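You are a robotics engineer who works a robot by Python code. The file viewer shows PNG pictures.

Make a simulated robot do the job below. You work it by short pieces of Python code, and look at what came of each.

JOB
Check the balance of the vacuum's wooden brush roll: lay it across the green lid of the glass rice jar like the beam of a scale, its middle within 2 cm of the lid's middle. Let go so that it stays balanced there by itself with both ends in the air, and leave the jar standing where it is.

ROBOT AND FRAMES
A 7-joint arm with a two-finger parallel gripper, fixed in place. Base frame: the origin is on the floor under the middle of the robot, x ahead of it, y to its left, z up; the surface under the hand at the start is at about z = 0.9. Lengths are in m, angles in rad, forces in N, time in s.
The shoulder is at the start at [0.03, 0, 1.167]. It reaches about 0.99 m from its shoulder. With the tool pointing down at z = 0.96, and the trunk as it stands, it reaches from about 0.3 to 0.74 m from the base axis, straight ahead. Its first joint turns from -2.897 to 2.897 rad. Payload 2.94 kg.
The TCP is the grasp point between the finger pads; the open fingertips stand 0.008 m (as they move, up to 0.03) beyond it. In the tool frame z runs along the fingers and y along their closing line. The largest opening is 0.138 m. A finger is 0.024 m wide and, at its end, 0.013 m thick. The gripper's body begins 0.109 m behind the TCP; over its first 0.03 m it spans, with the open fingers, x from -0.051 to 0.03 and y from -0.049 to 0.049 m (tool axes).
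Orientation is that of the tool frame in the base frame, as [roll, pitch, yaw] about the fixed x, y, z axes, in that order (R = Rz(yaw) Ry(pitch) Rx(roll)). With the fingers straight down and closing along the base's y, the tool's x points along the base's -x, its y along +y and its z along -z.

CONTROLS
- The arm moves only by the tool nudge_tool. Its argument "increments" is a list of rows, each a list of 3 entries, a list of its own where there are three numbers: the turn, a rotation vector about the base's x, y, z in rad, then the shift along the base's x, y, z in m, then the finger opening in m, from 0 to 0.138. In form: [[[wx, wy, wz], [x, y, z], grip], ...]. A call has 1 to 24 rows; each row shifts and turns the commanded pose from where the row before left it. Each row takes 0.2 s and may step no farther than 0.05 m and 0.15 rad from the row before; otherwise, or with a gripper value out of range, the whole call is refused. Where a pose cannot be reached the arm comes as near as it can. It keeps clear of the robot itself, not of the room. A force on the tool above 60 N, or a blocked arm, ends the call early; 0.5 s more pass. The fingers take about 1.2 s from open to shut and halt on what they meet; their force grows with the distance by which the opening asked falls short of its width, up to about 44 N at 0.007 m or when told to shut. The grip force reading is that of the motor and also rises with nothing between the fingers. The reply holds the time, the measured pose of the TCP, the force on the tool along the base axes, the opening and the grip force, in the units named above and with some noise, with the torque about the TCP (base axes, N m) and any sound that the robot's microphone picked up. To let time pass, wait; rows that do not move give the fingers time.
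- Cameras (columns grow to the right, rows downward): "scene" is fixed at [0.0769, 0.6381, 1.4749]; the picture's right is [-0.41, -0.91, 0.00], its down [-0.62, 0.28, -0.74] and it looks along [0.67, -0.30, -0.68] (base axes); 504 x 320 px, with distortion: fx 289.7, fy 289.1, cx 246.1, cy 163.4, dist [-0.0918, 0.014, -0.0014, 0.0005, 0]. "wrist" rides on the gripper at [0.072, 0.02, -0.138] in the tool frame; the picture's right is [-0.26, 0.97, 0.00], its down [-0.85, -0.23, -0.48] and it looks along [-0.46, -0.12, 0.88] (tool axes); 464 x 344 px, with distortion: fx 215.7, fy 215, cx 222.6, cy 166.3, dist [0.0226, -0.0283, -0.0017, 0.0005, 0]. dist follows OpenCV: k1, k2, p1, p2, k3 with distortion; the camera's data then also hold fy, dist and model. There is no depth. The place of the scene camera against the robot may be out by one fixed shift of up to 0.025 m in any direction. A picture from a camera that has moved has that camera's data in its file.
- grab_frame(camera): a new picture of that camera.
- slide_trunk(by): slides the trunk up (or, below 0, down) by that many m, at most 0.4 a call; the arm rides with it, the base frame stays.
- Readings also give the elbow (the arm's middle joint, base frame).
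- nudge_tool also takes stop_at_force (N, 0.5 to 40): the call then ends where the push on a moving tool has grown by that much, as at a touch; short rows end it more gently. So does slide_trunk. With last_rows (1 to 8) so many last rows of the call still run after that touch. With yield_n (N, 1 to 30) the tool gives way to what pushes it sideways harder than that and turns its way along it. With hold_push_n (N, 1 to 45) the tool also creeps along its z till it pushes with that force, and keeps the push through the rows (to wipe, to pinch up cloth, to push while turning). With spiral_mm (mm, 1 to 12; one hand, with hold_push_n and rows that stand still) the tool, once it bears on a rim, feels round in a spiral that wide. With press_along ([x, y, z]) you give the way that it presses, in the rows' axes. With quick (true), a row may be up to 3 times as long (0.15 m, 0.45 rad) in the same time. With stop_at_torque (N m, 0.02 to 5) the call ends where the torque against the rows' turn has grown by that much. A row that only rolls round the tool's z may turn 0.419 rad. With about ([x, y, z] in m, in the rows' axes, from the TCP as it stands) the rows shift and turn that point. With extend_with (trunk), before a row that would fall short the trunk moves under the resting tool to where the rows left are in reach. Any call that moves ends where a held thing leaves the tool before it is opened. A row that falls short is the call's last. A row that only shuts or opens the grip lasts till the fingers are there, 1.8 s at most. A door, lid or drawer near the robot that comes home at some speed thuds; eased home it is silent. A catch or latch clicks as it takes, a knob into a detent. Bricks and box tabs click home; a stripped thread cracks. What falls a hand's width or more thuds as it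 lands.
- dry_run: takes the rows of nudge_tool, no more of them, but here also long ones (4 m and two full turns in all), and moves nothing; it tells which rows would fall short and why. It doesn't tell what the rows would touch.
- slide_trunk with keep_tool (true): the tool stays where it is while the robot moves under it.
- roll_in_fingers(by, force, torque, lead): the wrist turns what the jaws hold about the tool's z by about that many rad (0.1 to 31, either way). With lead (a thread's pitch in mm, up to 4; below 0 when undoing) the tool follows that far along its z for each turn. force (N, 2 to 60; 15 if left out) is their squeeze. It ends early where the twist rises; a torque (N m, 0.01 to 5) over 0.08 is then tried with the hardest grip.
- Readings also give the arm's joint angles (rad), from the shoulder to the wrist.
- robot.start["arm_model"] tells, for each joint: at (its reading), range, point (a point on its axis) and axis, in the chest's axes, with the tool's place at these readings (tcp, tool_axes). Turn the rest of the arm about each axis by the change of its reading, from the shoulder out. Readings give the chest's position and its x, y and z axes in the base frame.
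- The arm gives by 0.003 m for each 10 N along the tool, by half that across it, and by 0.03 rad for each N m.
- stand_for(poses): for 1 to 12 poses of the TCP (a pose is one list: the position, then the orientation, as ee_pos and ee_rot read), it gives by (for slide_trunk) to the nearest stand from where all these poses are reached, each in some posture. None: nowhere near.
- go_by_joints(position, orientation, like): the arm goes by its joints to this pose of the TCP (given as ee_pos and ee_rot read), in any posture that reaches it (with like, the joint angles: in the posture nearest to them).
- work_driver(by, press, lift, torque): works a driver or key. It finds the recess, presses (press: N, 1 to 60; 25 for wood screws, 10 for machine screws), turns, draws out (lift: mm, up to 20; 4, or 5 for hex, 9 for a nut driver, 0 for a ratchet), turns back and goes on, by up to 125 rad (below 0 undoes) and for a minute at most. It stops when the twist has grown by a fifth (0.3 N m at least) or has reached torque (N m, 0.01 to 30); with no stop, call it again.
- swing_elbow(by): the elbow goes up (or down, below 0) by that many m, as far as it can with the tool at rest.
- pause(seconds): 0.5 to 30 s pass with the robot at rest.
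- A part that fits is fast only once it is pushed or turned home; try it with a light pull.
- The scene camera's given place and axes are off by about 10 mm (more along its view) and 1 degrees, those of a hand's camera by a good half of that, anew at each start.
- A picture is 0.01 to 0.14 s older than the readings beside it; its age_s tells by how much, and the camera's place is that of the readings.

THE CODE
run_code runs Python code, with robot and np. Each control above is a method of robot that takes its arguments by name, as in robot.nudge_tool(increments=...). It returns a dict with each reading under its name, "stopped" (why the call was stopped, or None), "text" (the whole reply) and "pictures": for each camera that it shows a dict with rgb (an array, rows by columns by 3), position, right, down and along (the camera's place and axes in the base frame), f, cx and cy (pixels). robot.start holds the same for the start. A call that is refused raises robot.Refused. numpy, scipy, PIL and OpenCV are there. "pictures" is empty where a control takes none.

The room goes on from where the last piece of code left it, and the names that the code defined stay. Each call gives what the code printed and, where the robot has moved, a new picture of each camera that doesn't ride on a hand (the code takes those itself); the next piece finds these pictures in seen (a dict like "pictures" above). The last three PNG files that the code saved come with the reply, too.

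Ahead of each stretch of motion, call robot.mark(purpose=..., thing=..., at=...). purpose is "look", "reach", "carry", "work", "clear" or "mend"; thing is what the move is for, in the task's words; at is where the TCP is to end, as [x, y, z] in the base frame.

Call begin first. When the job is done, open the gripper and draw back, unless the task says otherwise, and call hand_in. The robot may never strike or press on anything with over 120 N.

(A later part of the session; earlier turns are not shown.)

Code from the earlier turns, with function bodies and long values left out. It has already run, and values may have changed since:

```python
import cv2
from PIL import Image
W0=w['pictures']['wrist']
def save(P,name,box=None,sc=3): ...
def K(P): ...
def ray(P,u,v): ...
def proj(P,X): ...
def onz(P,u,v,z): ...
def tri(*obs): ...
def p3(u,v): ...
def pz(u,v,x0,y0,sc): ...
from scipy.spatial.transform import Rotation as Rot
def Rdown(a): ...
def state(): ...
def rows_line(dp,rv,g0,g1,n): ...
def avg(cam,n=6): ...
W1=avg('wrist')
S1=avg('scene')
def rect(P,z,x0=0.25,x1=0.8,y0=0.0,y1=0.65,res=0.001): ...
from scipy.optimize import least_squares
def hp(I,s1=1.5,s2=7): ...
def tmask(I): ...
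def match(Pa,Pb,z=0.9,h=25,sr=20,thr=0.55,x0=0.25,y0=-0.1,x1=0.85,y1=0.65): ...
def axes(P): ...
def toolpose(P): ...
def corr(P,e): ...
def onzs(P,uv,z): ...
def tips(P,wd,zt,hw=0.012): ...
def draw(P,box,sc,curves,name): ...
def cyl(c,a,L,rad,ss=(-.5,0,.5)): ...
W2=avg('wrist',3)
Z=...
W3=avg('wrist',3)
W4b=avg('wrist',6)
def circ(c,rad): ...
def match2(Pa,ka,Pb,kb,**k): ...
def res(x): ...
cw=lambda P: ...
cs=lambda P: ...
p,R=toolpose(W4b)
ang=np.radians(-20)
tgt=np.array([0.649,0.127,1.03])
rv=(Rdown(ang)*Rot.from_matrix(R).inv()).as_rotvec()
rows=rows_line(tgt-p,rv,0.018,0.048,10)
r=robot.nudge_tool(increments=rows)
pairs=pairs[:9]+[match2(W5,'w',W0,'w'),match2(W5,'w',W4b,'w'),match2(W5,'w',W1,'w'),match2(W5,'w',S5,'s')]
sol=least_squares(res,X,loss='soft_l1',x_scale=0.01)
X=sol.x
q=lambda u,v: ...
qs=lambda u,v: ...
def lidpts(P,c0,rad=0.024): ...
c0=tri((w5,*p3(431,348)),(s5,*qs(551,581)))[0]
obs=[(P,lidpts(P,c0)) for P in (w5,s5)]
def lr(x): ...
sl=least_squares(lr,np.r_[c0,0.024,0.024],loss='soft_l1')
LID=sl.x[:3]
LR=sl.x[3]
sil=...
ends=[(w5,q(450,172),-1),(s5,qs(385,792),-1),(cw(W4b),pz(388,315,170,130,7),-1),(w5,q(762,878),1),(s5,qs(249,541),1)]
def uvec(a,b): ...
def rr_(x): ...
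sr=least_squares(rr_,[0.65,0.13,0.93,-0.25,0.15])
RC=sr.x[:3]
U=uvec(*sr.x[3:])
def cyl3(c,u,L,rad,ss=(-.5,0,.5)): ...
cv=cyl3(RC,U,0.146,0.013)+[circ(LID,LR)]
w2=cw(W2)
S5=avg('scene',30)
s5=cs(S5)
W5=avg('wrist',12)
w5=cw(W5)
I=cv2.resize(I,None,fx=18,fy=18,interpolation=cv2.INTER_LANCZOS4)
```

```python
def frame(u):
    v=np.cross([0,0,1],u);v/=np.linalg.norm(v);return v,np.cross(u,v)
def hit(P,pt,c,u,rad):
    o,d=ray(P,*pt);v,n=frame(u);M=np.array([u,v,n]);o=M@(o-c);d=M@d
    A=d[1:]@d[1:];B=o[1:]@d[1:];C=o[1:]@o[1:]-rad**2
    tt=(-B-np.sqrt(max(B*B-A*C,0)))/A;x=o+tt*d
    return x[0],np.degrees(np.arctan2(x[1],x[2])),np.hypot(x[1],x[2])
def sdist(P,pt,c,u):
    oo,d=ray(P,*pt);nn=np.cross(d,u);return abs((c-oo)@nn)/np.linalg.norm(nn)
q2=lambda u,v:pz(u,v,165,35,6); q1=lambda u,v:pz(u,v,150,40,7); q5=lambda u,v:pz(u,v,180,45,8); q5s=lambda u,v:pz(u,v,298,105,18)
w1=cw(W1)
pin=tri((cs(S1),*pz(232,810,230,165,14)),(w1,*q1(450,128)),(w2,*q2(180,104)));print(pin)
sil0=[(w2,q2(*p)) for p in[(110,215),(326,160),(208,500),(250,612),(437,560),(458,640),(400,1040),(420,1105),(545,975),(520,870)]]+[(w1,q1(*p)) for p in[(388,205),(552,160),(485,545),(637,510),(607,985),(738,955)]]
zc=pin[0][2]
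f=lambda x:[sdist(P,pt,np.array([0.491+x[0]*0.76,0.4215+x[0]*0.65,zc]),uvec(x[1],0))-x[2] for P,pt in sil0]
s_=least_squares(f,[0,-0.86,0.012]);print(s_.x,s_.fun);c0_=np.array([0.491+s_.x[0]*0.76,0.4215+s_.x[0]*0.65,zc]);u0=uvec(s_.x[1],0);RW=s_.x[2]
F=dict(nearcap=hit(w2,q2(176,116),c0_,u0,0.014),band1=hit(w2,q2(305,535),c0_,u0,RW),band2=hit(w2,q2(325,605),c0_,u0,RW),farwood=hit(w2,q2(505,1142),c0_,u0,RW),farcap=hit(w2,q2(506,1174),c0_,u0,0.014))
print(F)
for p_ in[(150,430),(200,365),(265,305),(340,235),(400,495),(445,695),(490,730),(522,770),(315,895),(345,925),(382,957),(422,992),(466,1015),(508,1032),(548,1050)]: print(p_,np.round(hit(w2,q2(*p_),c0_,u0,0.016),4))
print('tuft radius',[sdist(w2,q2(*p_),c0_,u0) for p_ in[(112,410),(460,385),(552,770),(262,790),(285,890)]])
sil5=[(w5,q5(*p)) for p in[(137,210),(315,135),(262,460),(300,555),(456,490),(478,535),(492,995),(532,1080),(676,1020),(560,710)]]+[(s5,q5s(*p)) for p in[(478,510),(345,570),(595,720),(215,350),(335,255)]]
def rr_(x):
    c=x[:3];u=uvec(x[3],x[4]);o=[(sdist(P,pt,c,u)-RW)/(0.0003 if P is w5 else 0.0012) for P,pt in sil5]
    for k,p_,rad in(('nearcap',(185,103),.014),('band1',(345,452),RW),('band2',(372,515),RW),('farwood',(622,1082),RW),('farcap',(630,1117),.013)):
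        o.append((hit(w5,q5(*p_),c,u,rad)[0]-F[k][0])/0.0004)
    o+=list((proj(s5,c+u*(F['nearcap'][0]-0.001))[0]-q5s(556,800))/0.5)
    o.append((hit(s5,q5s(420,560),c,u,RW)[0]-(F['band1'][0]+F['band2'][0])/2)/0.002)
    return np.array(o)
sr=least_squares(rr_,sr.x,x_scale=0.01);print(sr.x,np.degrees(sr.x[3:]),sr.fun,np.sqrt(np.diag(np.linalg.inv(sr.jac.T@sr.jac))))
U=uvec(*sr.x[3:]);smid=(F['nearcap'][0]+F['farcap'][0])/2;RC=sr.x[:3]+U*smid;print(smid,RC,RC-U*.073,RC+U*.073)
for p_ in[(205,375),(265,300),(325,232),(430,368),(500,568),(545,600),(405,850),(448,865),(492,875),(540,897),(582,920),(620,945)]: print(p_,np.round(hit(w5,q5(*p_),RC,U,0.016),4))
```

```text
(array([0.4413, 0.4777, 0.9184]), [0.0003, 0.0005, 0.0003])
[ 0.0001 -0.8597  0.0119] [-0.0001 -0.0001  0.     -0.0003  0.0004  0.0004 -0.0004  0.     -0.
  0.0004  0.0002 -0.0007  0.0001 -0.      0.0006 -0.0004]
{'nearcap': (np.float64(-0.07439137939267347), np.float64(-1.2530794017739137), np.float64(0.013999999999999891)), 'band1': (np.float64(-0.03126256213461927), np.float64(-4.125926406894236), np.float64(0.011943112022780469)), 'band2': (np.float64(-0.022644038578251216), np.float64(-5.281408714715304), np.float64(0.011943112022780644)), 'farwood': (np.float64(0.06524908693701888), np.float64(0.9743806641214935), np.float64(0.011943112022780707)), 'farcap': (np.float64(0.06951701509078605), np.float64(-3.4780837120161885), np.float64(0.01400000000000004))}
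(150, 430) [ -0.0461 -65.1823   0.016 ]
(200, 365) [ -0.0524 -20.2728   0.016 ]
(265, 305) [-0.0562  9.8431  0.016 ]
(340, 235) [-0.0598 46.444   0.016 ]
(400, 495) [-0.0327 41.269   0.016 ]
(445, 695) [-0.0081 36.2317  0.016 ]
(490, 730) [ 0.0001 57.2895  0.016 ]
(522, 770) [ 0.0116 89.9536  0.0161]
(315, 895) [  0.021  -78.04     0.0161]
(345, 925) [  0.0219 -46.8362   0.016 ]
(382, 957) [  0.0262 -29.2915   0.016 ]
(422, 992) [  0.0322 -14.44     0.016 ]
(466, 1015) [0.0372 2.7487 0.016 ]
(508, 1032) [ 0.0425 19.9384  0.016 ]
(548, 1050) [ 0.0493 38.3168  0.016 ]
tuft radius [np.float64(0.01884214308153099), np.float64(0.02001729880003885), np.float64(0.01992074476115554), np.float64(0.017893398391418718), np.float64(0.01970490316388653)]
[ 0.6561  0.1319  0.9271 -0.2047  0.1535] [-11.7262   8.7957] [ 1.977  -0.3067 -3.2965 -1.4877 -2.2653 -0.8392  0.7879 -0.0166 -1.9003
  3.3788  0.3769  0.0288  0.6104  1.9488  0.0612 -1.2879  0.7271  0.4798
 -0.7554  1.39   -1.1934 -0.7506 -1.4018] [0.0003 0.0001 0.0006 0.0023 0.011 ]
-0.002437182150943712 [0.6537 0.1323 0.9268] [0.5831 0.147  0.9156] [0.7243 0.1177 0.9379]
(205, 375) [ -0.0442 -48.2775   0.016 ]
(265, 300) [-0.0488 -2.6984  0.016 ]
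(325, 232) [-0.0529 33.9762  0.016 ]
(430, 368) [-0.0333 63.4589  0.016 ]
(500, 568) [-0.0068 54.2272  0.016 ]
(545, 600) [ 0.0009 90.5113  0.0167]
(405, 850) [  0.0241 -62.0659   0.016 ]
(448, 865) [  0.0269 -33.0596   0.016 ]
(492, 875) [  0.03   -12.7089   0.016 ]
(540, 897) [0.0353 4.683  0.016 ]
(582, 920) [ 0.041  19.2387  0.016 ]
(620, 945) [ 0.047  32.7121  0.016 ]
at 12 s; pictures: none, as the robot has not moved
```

```python
p,R=toolpose(W5)
def sym(P,l,r_):
    f=lambda x:np.r_[proj(P,p+R@(x*[1,-1,1]))[0]-l,proj(P,p+R@x)[0]-r_]
    s=least_squares(f,[0.013,0.035,-0.02]);return s.x,s.fun
for l,r_,dia in(((457,640),(921,535),110),((512,516),(850,433),78)):
    x,fn=sym(w5,p3(*l),p3(*r_));print(x,fn,dia/3/215.7*((p+R@x-w5['position'])@w5['along']))
def Rtool(a,b):
    u=uvec(a,b);v,n=frame(u);return np.array([-u,v,-n]).T
for b in(8.3,5):
    Rg=Rtool(np.radians(-11.8),np.radians(b));G=RC-0.0135*Rg[:,2]-0.001*U
    pts=np.array([[x,sg*(0.024+y),z] for sg in(-1,1) for z in np.linspace(-0.06,0.029,30) for x in np.linspace(-1,1,5)*(0.012 if z>0.012 else 0.015) for y in np.linspace(0,0.014 if z>0.012 else 0.026,5)])
    Wp=G+pts@Rg.T
    m=Wp[:,2]<0.992;print(b,G,'jar',(np.linalg.norm(Wp[m,:2]-LID[:2],axis=1)-np.where(Wp[m,2]>0.97,0.027,0.03)).min())
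    m=Wp[:,2]<0.923;d=Wp[m,:2]-[0.6785,0.1566];print('tile',np.maximum(-d@[0.752,-0.659],-d@[0.659,0.752]).min(),'low',Wp[:,2].min())
```

```text
[ 0.0156  0.0362 -0.0503] [ 0.1324  0.5659 -0.1201 -0.5146] 0.015860321040737094
[ 0.015   0.0358 -0.0107] [ 0.1663  0.6492 -0.1565 -0.605 ] 0.015471971008225319
8.3 [0.6508 0.1329 0.94  ] jar 0.003657084051133616
tile 0.004739710149458402 low 0.9095340413929732
5 [0.6516 0.1328 0.9401] jar 0.006379025408668734
tile 0.005442137590914464 low 0.91011707880216
at 12 s; pictures: none, as the robot has not moved
```

```python
Rg=Rtool(np.radians(-11.8),np.radians(6));G=RC-0.0135*Rg[:,2]-0.001*U
rv=Rot.from_matrix(Rg@R.T).as_rotvec()
def sm(t): t=np.clip(t,0,1);return 0.5-0.5*np.cos(np.pi*t)
n=12;tt=np.linspace(0,1,n+1);a_=np.diff(sm(tt/0.5));b_=np.diff(sm(tt));dp=G-p
rows=[[(rv*a_[i]).tolist(),[dp[0]*a_[i],dp[1]*a_[i],dp[2]*b_[i]],0.048] for i in range(n)]
robot.mark(purpose='mend',thing='wooden brush roll',at=G.tolist())
r=robot.nudge_tool(increments=rows); print(r['text'])
W6=avg('wrist',4); print(toolpose(W6)[0],G)
if r['stopped'] is None and np.linalg.norm(r['contact_force'])<2.5:
    r=robot.nudge_tool(increments=[[Z,Z,g] for g in (0.042,0.036,0.028,0.018,0.018,0.018)]); print(r['text'])
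W7=avg('wrist',4); S7=avg('scene',8)
save(W6,'a.png',(130,20,340,250),5);save(W7,'b.png',(130,20,340,250),5);save(S7,'c.png',(290,90,370,170),11)
```

```text
clock: 15.1
ee_pos: [0.6514, 0.1332, 0.9376]
ee_rot: [3.14, 0.1, 2.94]
contact_force: [0.3, -0.9, 0.1]
moment: [0.03, 0.0, 0.06]
width: 0.0478
grip_force: 0.0
joint angles: [-0.271, 0.876, -0.07, 1.274, 0.016, 0.901, 0.421]
elbow: [0.319, 0.0783, 1.3697]
joints allow a turn about the tool's z of: [2.967, -4.014]
trunk travel left (down, up): [-0.387, 0.066]
chest position: [-0.0002, -0.0, 1.1668]
chest axes: [[1.0, 0.0, -0.0001], [0.0, 1.0, 0.0], [0.0001, 0.0, 1.0]]
[0.6506 0.1336 0.9396] [0.6514 0.1328 0.94  ]
clock: 17.1
ee_pos: [0.6518, 0.1337, 0.938]
ee_rot: [3.14, 0.1, 2.94]
contact_force: [-0.9, -0.2, 0.5]
mean force: [0.06, -0.06, -0.21]
moment: [-0.03, -0.03, 0.0]
width: 0.0375
grip_force: 40.0
joint angles: [-0.271, 0.878, -0.07, 1.271, 0.016, 0.902, 0.421]
elbow: [0.3189, 0.0772, 1.3711]
joints allow a turn about the tool's z of: [2.967, -4.014]
trunk travel left (down, up): [-0.387, 0.066]
chest position: [-0.0003, -0.0, 1.1668]
chest axes: [[1.0, 0.0, 0.0], [0.0, 1.0, 0.0], [0.0, 0.0, 1.0]]
at 17 s; pictures: scene, a.png, b.png, c.png
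```

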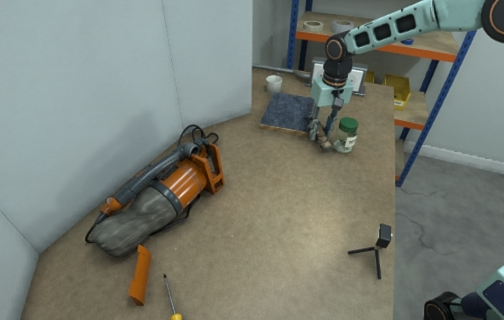

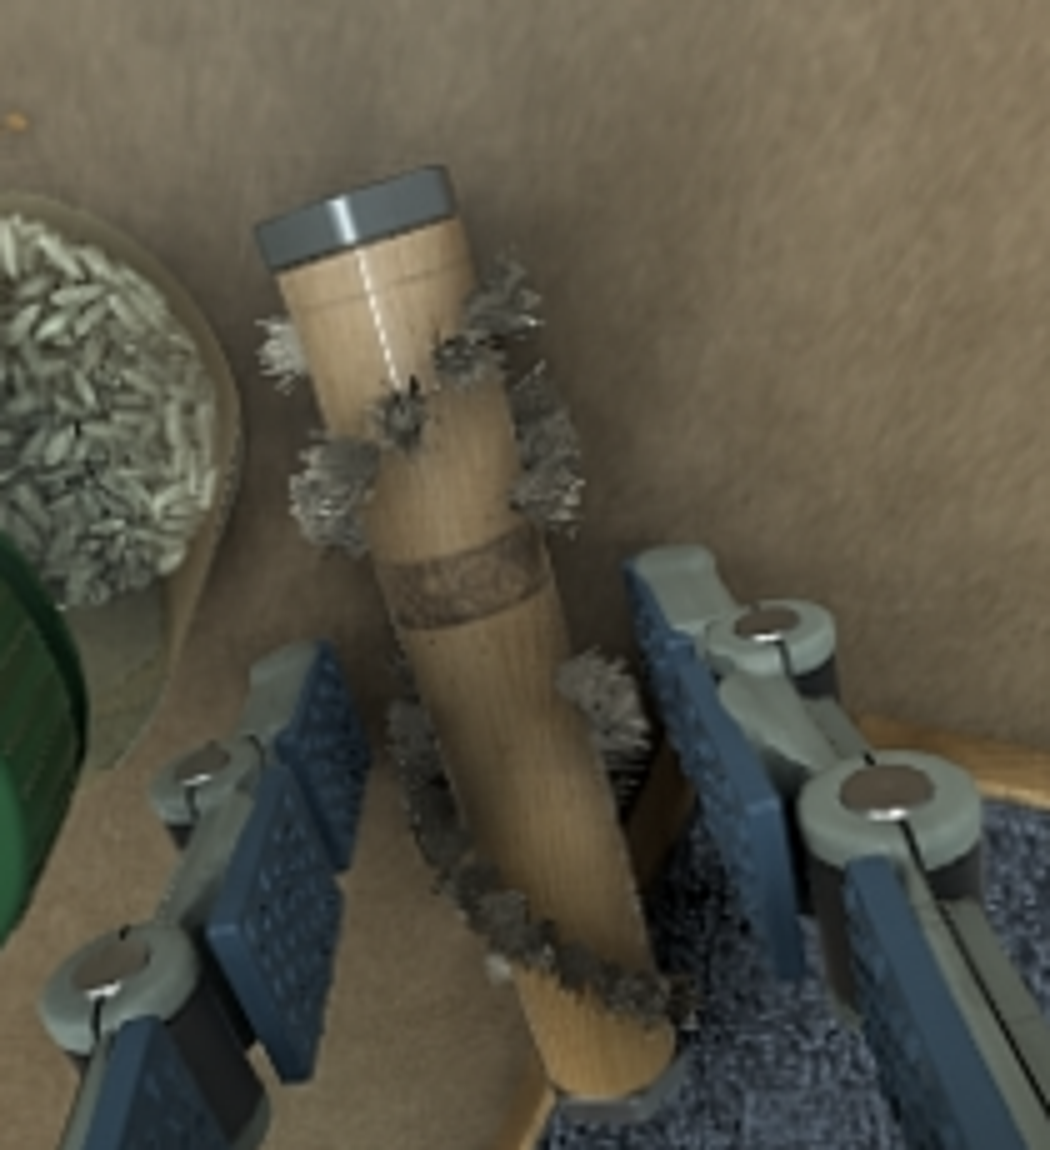

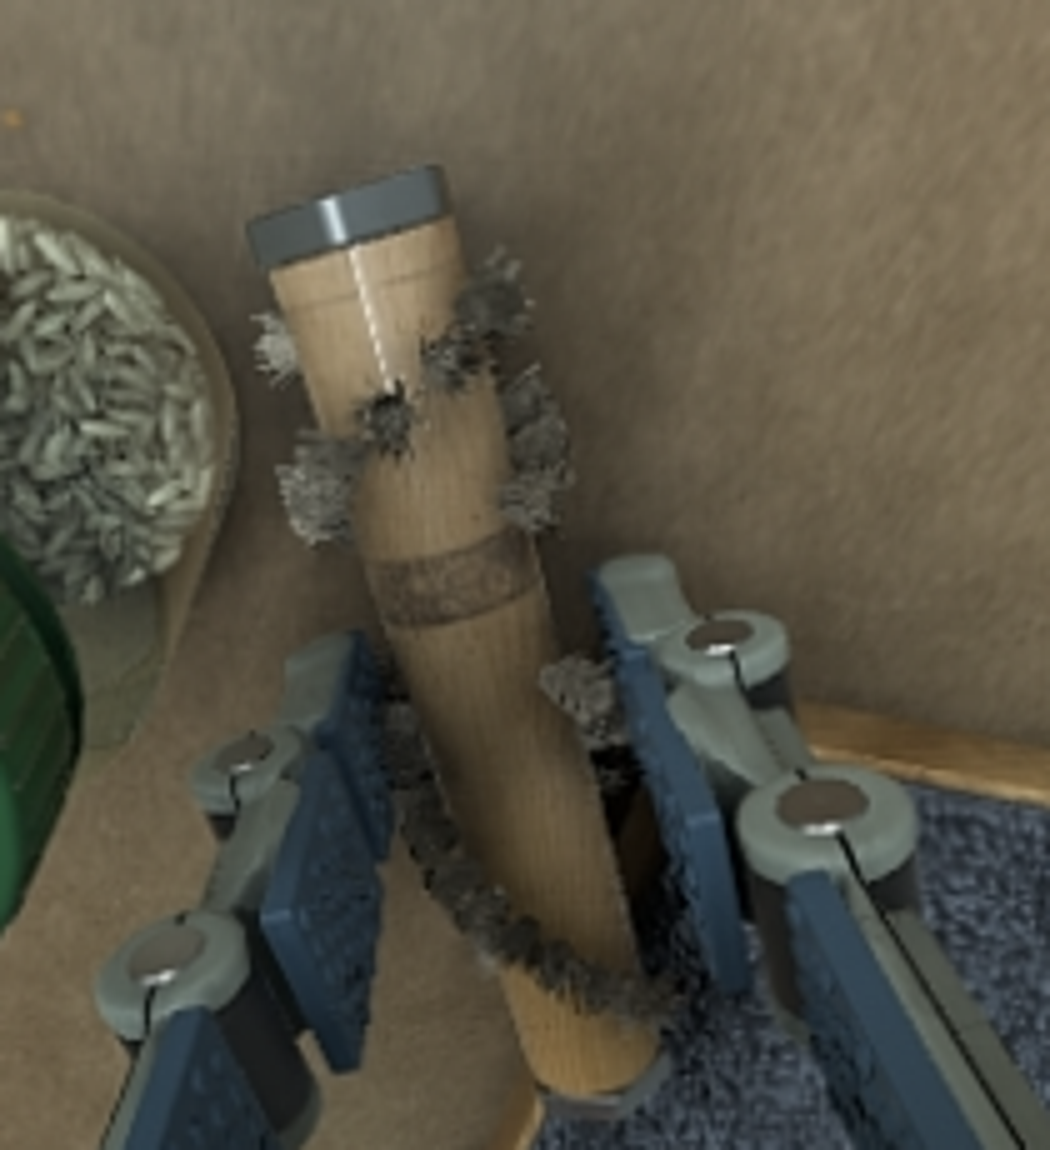

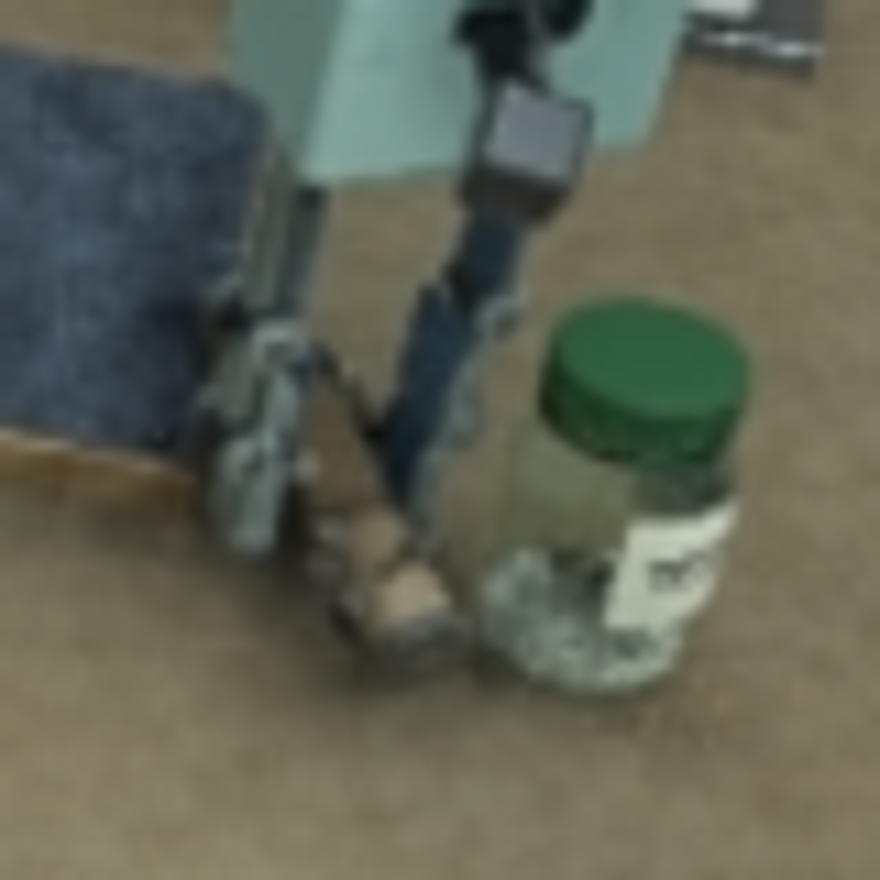

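```python
q7=lambda u,v:pz(u,v,130,20,5)
def intool(P):
    p,R=toolpose(P);Q=cw(P);Q['position']=R.T@(Q['position']-p)
    for k in('right','down','along'):Q[k]=R.T@Q[k]
    # flip to: x toward far end, y lateral, z up
    for k in('position','right','down','along'):Q[k]=Q[k]*[-1,1,-1]
    return Q
t7=intool(W7);t6=intool(W6);t3=intool(W3)
def sym2(P,l,r_):
    f=lambda x:np.r_[proj(P,x*[1,-1,1])[0]-l,proj(P,x)[0]-r_]
    s=least_squares(f,[-0.013,0.035,0.0]);return s.x
def atx(P,pt,x):
    o,d=ray(P,*pt);return o+d*(x-o[0])/d[0]
for nm,P,L_ in(('open',t6,[((111,961),(888,786)),((201,763),(766,621)),((329,642),(624,569))]),('shut',t7,[((164,949),(822,801)),((242,751),(720,635)),((364,630),(589,577))])):
    for (l,r_),z in zip(L_,(0.0503,0.0107,-0.028)):
        a,b=onz(P,*q7(*l),z),onz(P,*q7(*r_),z);print(nm,a,b,b[1]-a[1])
def fitroll(P,sil,feat,x0):
    def f(x):
        c=x[:3];u=uvec(x[3],x[4]);o=[(sdist(P,pt,c,u)-RW)/0.0002 for pt in sil]
        for k,(pt,rad) in feat.items(): o.append((hit(P,pt,c,u,rad)[0]-(F[k][0]-smid))/0.0003)
        return np.array(o)
    s=least_squares(f,x0,x_scale=0.01);print(s.x[:3],np.degrees(s.x[3:]),s.fun.round(1),np.sqrt(np.diag(np.linalg.inv(s.jac.T@s.jac))));return s.x
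x7=fitroll(t7,[q7(*p_) for p_ in[(271,285),(456,232),(308,400),(367,575),(384,635),(540,570),(552,625),(503,985),(526,1060),(632,950),(608,850)]],dict(nearcap=(q7(327,198),.014),band1=(q7(445,556),RW),band2=(q7(462,621),RW),farwood=(q7(604,1098),RW),farcap=(q7(610,1122),.0125)),[0,0,-0.013,0,0.04])
print('axis dir in base',np.degrees(np.arcsin((toolpose(W7)[1]@(uvec(*x7[3:])*[-1,1,-1]))[2])))
save(W7,'a.png',(150,110,320,250),7)
```

```text
open [-0.0167 -0.0359  0.0503] [-0.0159  0.0365  0.0503] 0.07241417926422325
open [-0.0153 -0.0362  0.0107] [-0.0148  0.0358  0.0107] 0.07201237732064249
open [-0.0116 -0.0246 -0.028 ] [-0.0106  0.023  -0.028 ] 0.04760152321220858
shut [-0.0166 -0.0305  0.0503] [-0.016   0.0309  0.0503] 0.06141287151584505
shut [-0.0155 -0.0306  0.0107] [-0.0145  0.0302  0.0107] 0.060818678495900245
shut [-0.012  -0.0186 -0.028 ] [-0.0108  0.0176 -0.028 ] 0.03614821611069169
[ 0.0016 -0.0013 -0.0147] [-0.5804  3.4256] [-0.   0.9  0.3 -1.   0.7  0.3 -1.1 -3.1 -2.  -3.3 -2.  -1.4 -0.7  1.2
 -0.7  1.5] [0.0003 0.0001 0.0005 0.0016 0.0062]
axis dir in base 9.213981977573722
at 17 s; pictures: a.png
```

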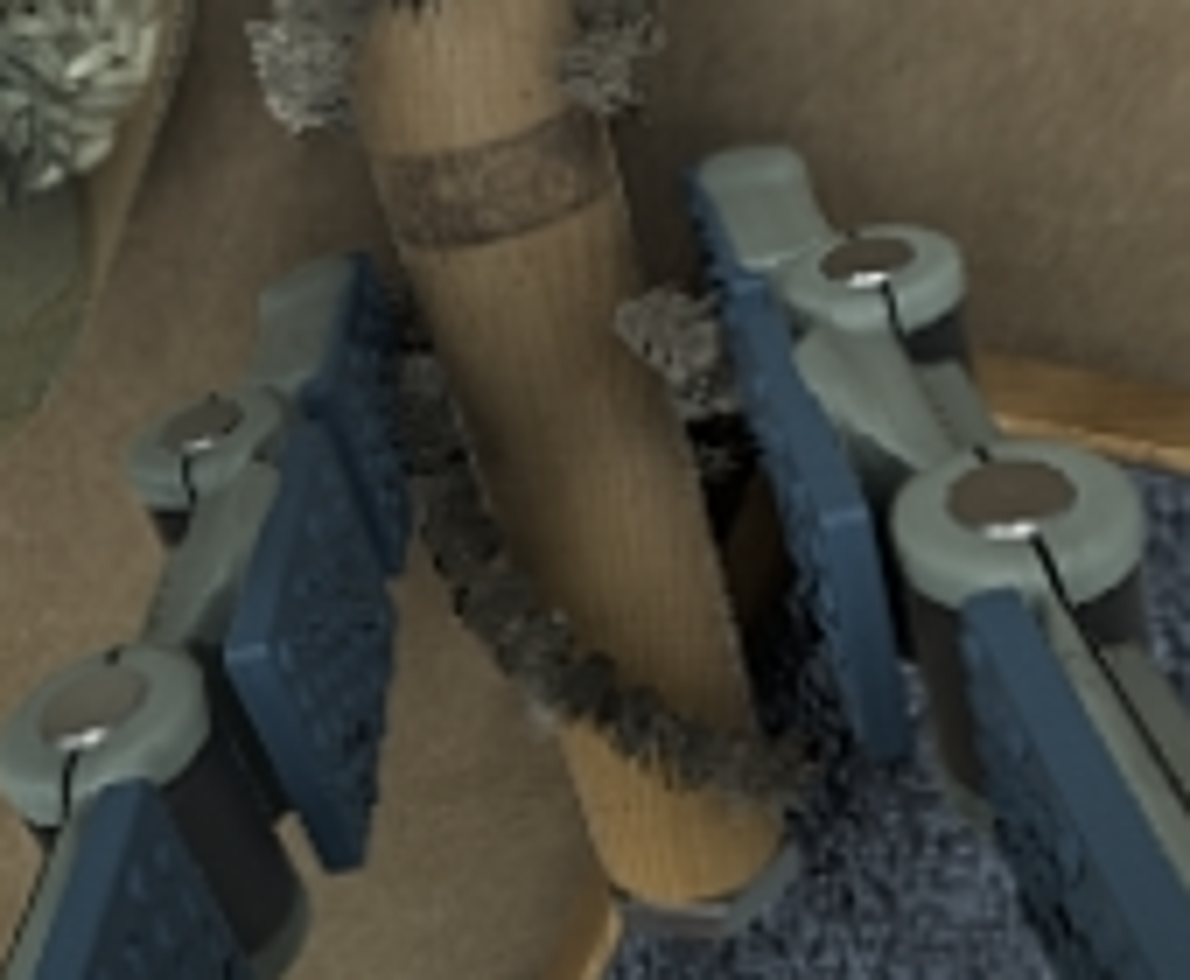

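```python
p,R=toolpose(W7)
Rl=Rtool(np.radians(-11.8),np.radians(-3.2))
rv=Rot.from_matrix(Rl@R.T).as_rotvec()
n=8;tt=np.linspace(0,1,n+1);a_=np.diff(sm((tt-0.2)/0.8));b_=np.diff(sm(tt))
rows=[[(rv*a_[i]).tolist(),[0,0,0.04*b_[i]],0.018] for i in range(n)]
robot.mark(purpose='carry',thing='wooden brush roll onto the green lid',at=[0.587,0.087,1.025])
r=robot.nudge_tool(increments=rows); print(r['text'])
W8=avg('wrist',4); S8=avg('scene',8); print(toolpose(W8))
def slip(Pa,Pb):
    for nm,(u,v) in dict(nearcap=q7(345,215),tuft=q7(410,390),band=q7(450,590),fartuft=q7(570,975)).items():
        u,v=int(u),int(v);a=Pa['rgb'].mean(2).astype(np.float32);b=Pb['rgb'].mean(2).astype(np.float32)
        A=cv2.resize(a[v-8:v+9,u-9:u+10],None,fx=8,fy=8,interpolation=cv2.INTER_CUBIC);B=cv2.resize(b[v-23:v+24,u-24:u+25],None,fx=8,fy=8,interpolation=cv2.INTER_CUBIC)
        c=cv2.matchTemplate(B,A,cv2.TM_CCOEFF_NORMED);j,i=np.unravel_index(c.argmax(),c.shape);print(nm,(i/8-15,j/8-15),round(float(c.max()),2),end='; ')
    print()
slip(W7,W8)
save(W8,'b.png',(130,20,340,250),5);save(S8,'c.png',(290,90,370,170),11)
```

```text
clock: 19.1
ee_pos: [0.65, 0.134, 0.9794]
ee_rot: [3.14, -0.057, 2.938]
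contact_force: [-0.1, -0.1, -1.3]
moment: [-0.03, 0.03, -0.04]
width: 0.0375
grip_force: 39.6
joint angles: [-0.218, 0.946, -0.035, 1.012, 0.056, 1.236, 0.379]
elbow: [0.3353, 0.0662, 1.349]
joints allow a turn about the tool's z of: [2.967, -3.665]
trunk travel left (down, up): [-0.387, 0.066]
chest position: [-0.0001, -0.0, 1.1668]
chest axes: [[1.0, 0.0, -0.0003], [0.0, 1.0, 0.0], [0.0003, 0.0, 1.0]]
(array([0.6511, 0.1331, 0.9798]), array([[-0.9782,  0.2007, -0.0536],
       [ 0.2003,  0.9796,  0.0129],
       [ 0.0551,  0.0019, -0.9985]]))
nearcap (np.float64(0.125), np.float64(0.125)) 0.86; tuft (np.float64(0.0), np.float64(-0.125)) 0.94; band (np.float64(0.0), np.float64(-0.125)) 0.96; fartuft (np.float64(-0.125), np.float64(0.25)) 0.89;
at 19 s; pictures: scene, b.png, c.png
```

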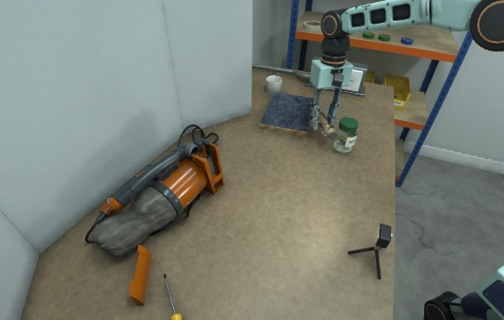

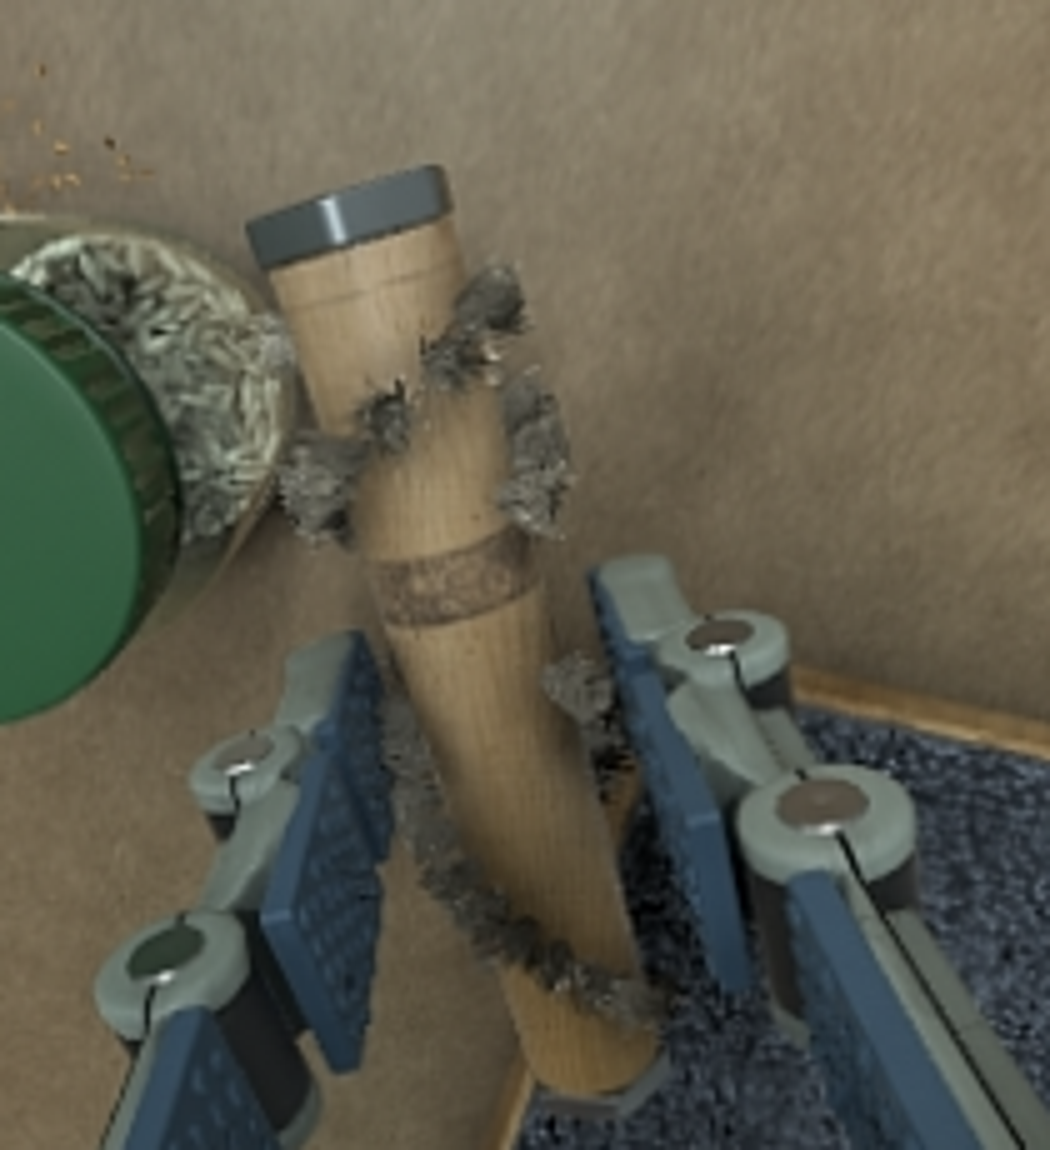

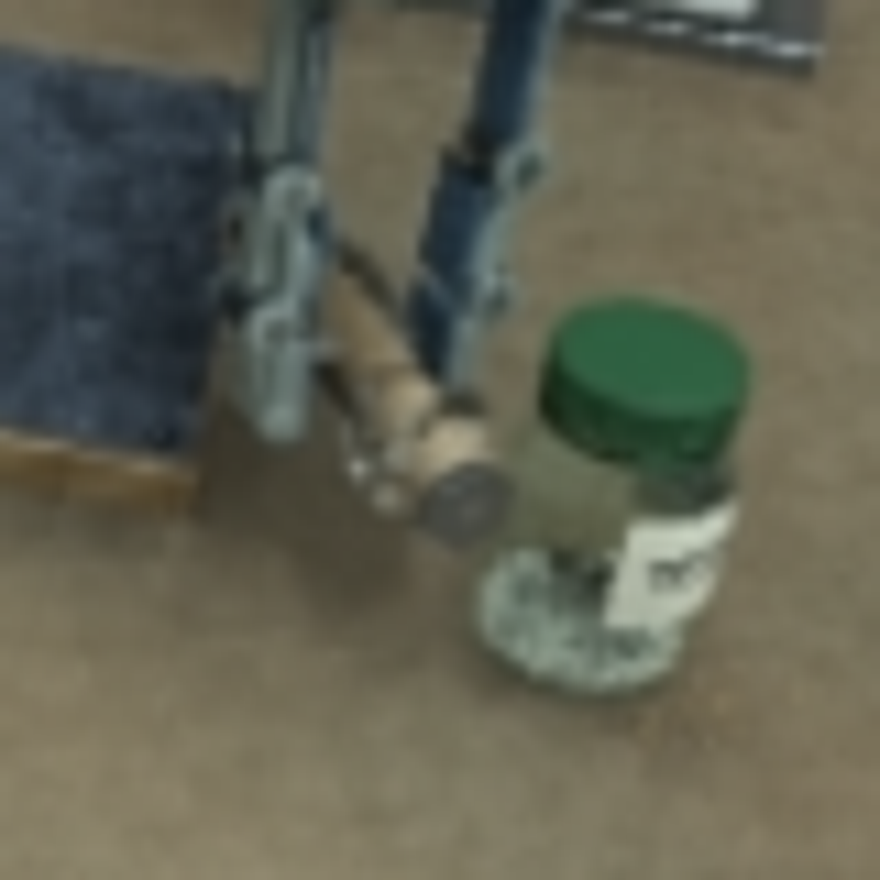

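```python
p,R=toolpose(W8)
P0=p;P3=np.array([0.5872,0.0875,1.035]);P1=P0+[0,0.003,0.075];P2=P3+[0.035,0.026,0.025]
n=15;t_=sm(np.linspace(0,1,n+1))[:,None]
B=(1-t_)**3*P0+3*(1-t_)**2*t_*P1+3*(1-t_)*t_*t_*P2+t_**3*P3
v=R[:,1];lat=(B-LID)@v;h=B[:,2]-0.0148-0.991
cl=np.hypot(np.maximum(lat-0.028,0),np.maximum(h,0))-0.02;print(cl)
assert cl.min()>0.007
r=robot.nudge_tool(increments=[[Z,d.tolist(),0.018] for d in np.diff(B,axis=0)]);print(r['text'])
W9=avg('wrist',6); S9=avg('scene',12); print(toolpose(W9));slip(W8,W9)
save(W9,'b.png',(130,20,340,250),5);save(S9,'c.png',(310,85,380,165),11)
```

```text
[0.01   0.01   0.0102 0.01   0.0096 0.0122 0.0166 0.0204 0.0225 0.0228
 0.0217 0.0189 0.0155 0.0123 0.01   0.0092]
clock: 22.5
ee_pos: [0.5865, 0.0876, 1.0346]
ee_rot: [3.138, -0.054, 2.94]
contact_force: [0.1, -0.8, 0.3]
moment: [-0.02, 0.01, 0.03]
width: 0.0375
grip_force: 39.7
joint angles: [-0.173, 0.665, -0.044, 1.363, 0.051, 1.166, 0.319]
elbow: [0.274, 0.0416, 1.4278]
joints allow a turn about the tool's z of: [3.142, -3.84]
trunk travel left (down, up): [-0.387, 0.066]
chest position: [-0.0003, -0.0, 1.1668]
chest axes: [[1.0, 0.0, 0.0001], [0.0, 1.0, 0.0], [-0.0001, 0.0, 1.0]]
(array([0.5873, 0.0887, 1.0358]), array([[-0.9783,  0.2004, -0.0519],
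       [ 0.1999,  0.9797,  0.0142],
       [ 0.0537,  0.0035, -0.9986]]))
nearcap (np.float64(0.0), np.float64(0.0)) 0.97; tuft (np.float64(0.0), np.float64(0.125)) 0.97; band (np.float64(0.0), np.float64(0.0)) 0.95; fartuft (np.float64(-0.125), np.float64(0.0)) 0.93;
at 22 s; pictures: scene, b.png, c.png
```

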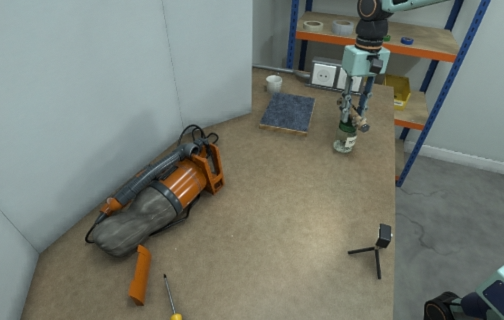

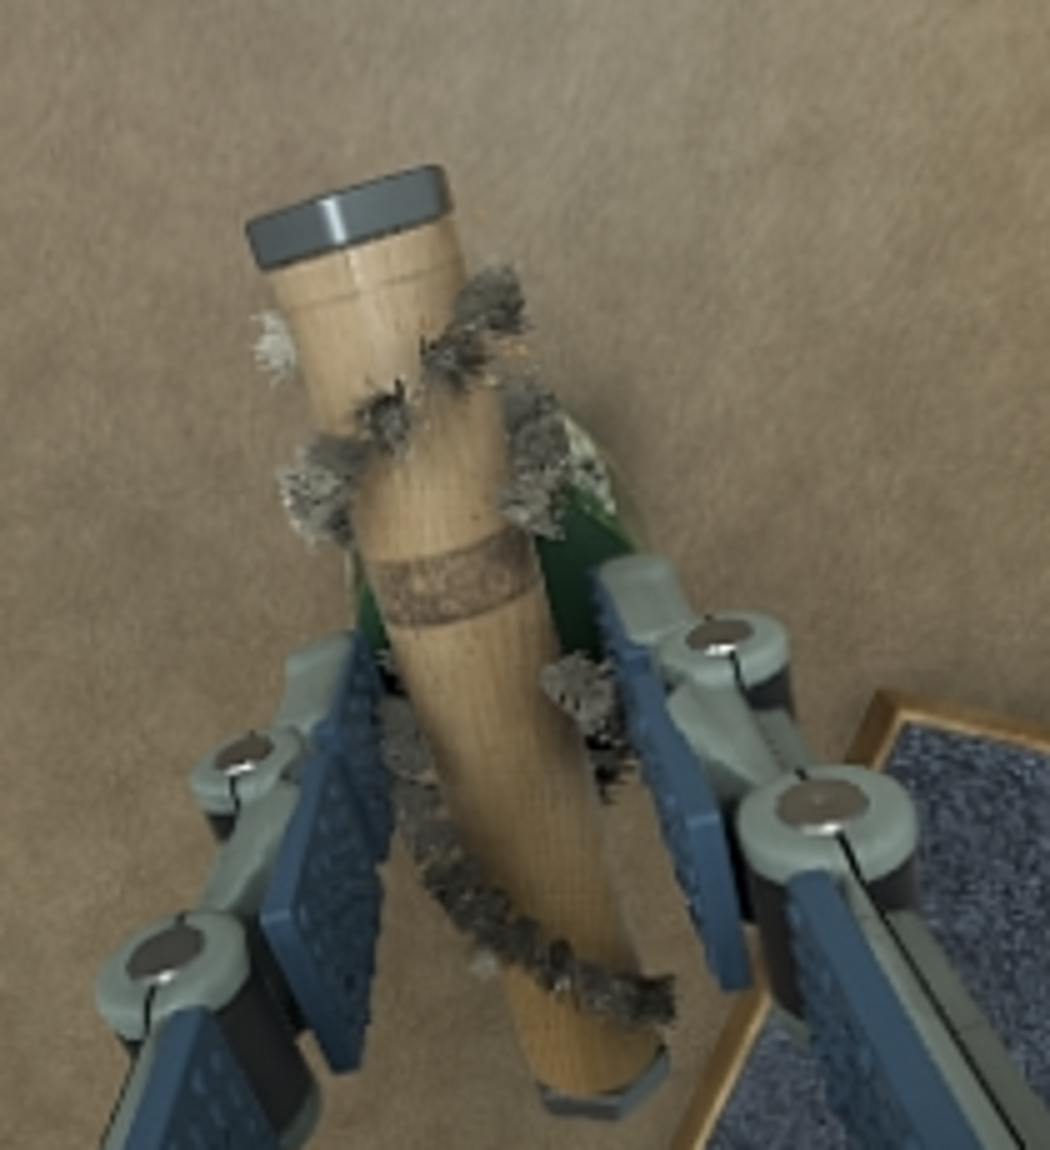

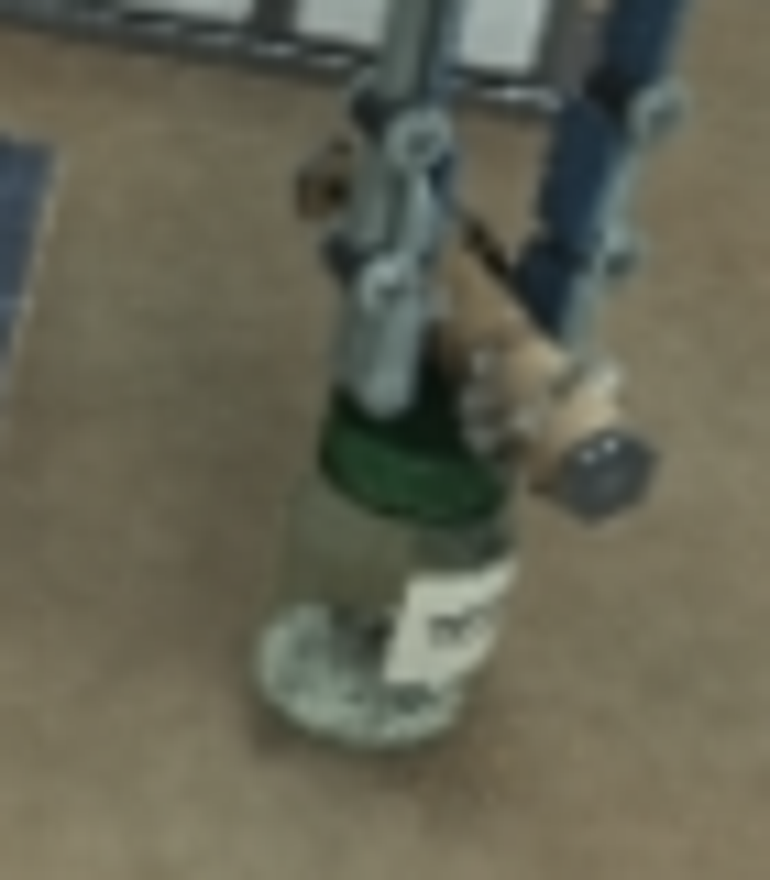

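```python
w9,s9=cw(W9),cs(S9);p,R=toolpose(W9)
t=np.linspace(0,2*np.pi,50)
rc=p+R@(x7[:3]*[-1,1,-1]);ru=R@(uvec(*x7[3:])*[-1,1,-1]);print(rc,np.degrees(np.arcsin(ru[2])),rc-LID)
print('near end',tri((w9,*q7(345,190)),(s9,*pz(608,478,310,85,11))),rc-ru*0.072)
print('lid edge',[np.linalg.norm(onz(w9,*q7(*p_),LID[2])-LID) for p_ in[(358,600),(360,570),(580,492),(610,522),(635,548)]],LR)
cv=cyl3(rc,ru,0.144,0.013)+[circ(LID,LR)]
draw(w9,(130,20,340,250),5,cv,'a.png');draw(s9,(310,85,380,165),11,cv,'b.png');draw(cw(W8),(40,30,260,200),5,[circ(LID,LR)],'c.png')
```

```text
[0.5878 0.0873 1.0211] 0.3445041038598671 [-0.      0.0004  0.0312]
near end (array([0.5155, 0.1023, 1.0216]), [0.0011, 0.0011]) [0.5175 0.1024 1.0207]
lid edge [np.float64(0.02417416808825199), np.float64(0.02594730982585037), np.float64(0.03064798978983937), np.float64(0.029643615238979196), np.float64(0.03009695945194886)] 0.026609191758404
at 22 s; pictures: a.png, b.png, c.png
```

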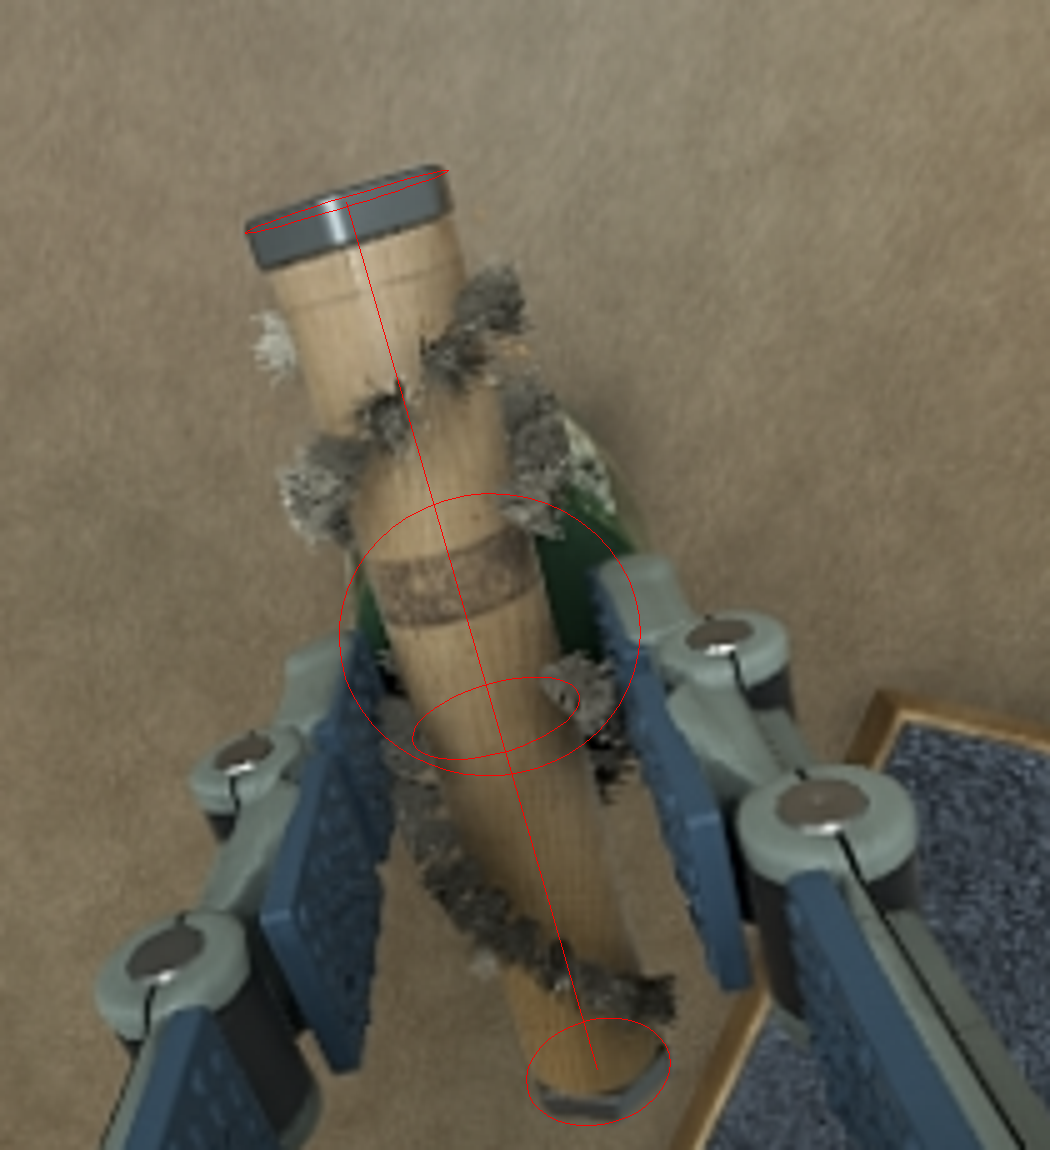

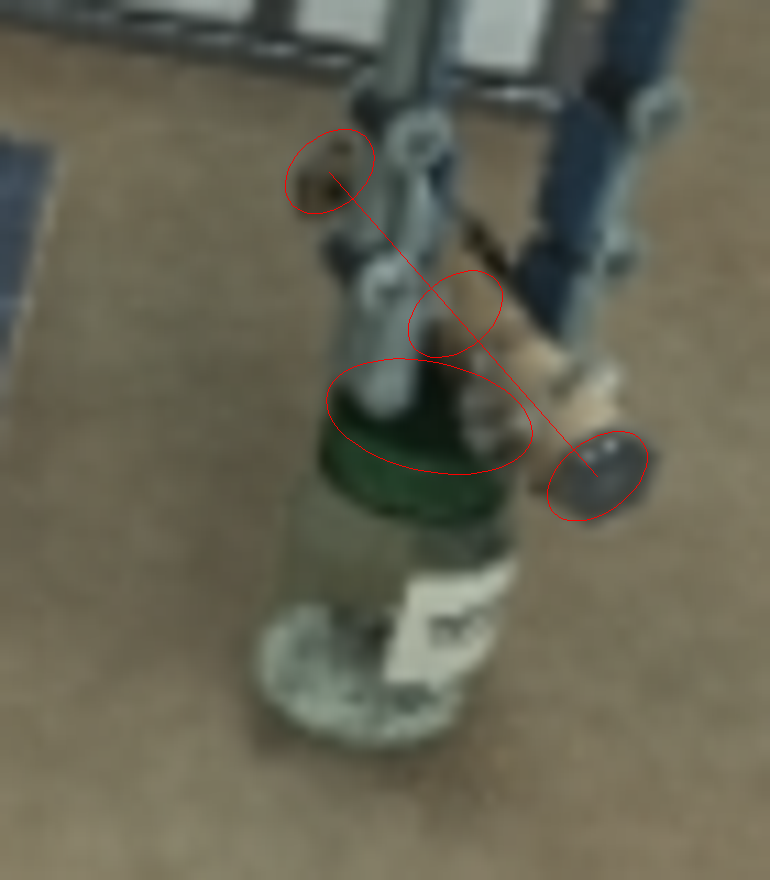

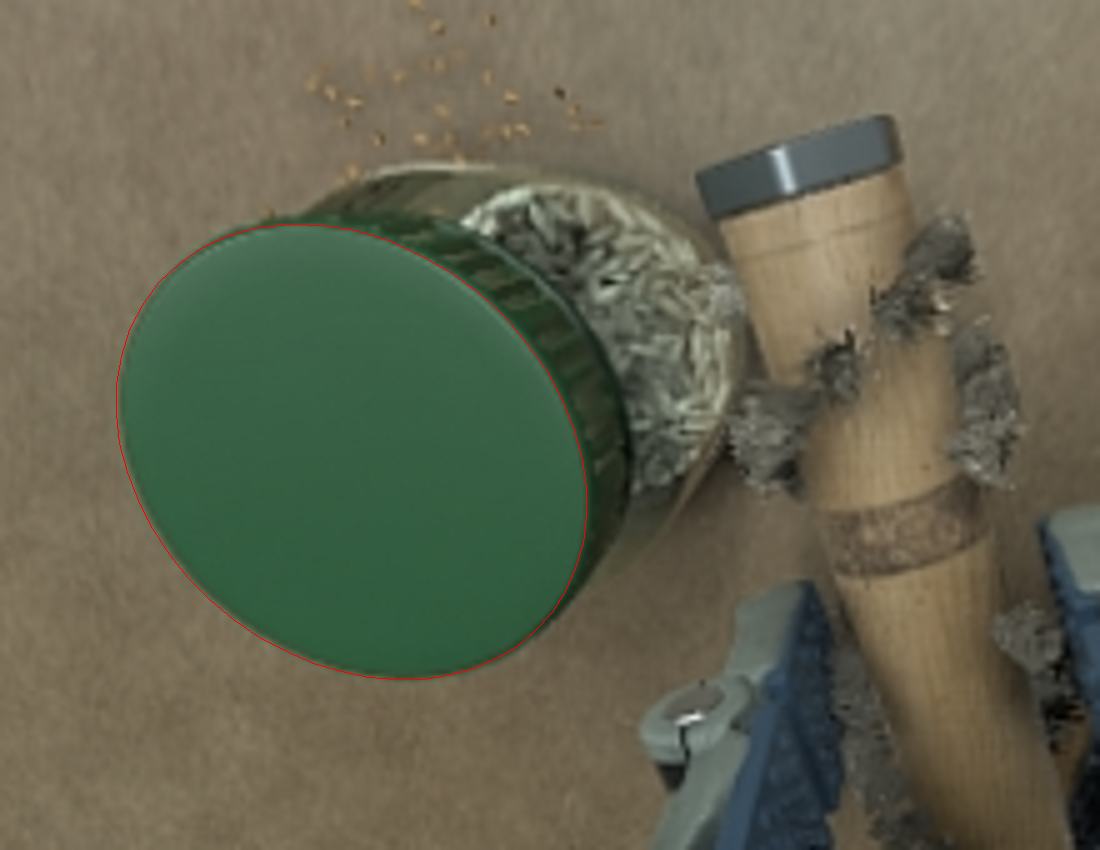

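```python
v=R[:,1]*[1,1,0]
rows=[[Z,(v*0.001+[0,0,-0.002]).tolist(),0.018]]*2+[[Z,[0,0,-0.0015],0.018]]*2+[[Z,[0,0,-0.0008],0.018]]*18
r=robot.nudge_tool(increments=rows,stop_at_force=2.0);print(r['text'])
W10=avg('wrist',6); S10=avg('scene',12); print(toolpose(W10));slip(W9,W10)
p,R=toolpose(W10);rc=p+R@(x7[:3]*[-1,1,-1]);print(rc-LID)
save(W10,'b.png',(130,20,340,250),5);save(S10,'c.png',(310,85,380,165),11)
```

```text
clock: 24.3
ee_pos: [0.5877, 0.0887, 1.0268]
ee_rot: [3.138, -0.054, 2.94]
contact_force: [-0.4, 0.3, -0.1]
moment: [-0.01, 0.01, -0.02]
width: 0.0375
grip_force: 39.8
joint angles: [-0.176, 0.677, -0.042, 1.365, 0.051, 1.152, 0.323]
elbow: [0.2775, 0.0422, 1.4283]
joints allow a turn about the tool's z of: [3.142, -3.84]
trunk travel left (down, up): [-0.387, 0.066]
chest position: [-0.0003, -0.0, 1.1668]
chest axes: [[1.0, 0.0, 0.0], [0.0, 1.0, 0.0], [0.0, 0.0, 1.0]]
stopped in row 7: the force on the tool changed by as much as was asked; the commanded pose now lies on the row's line, as far along as the tool got
(array([0.5878, 0.0909, 1.0271]), array([[-0.9784,  0.2004, -0.0513],
       [ 0.2001,  0.9797,  0.0122],
       [ 0.0527,  0.0016, -0.9986]]))
nearcap (np.float64(0.0), np.float64(0.0)) 1.0; tuft (np.float64(0.0), np.float64(0.0)) 1.0; band (np.float64(0.0), np.float64(0.0)) 1.0; fartuft (np.float64(0.0), np.float64(0.0)) 0.99; 
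[0.0005 0.0026 0.0225]
at 24 s; pictures: scene, b.png, c.png
```

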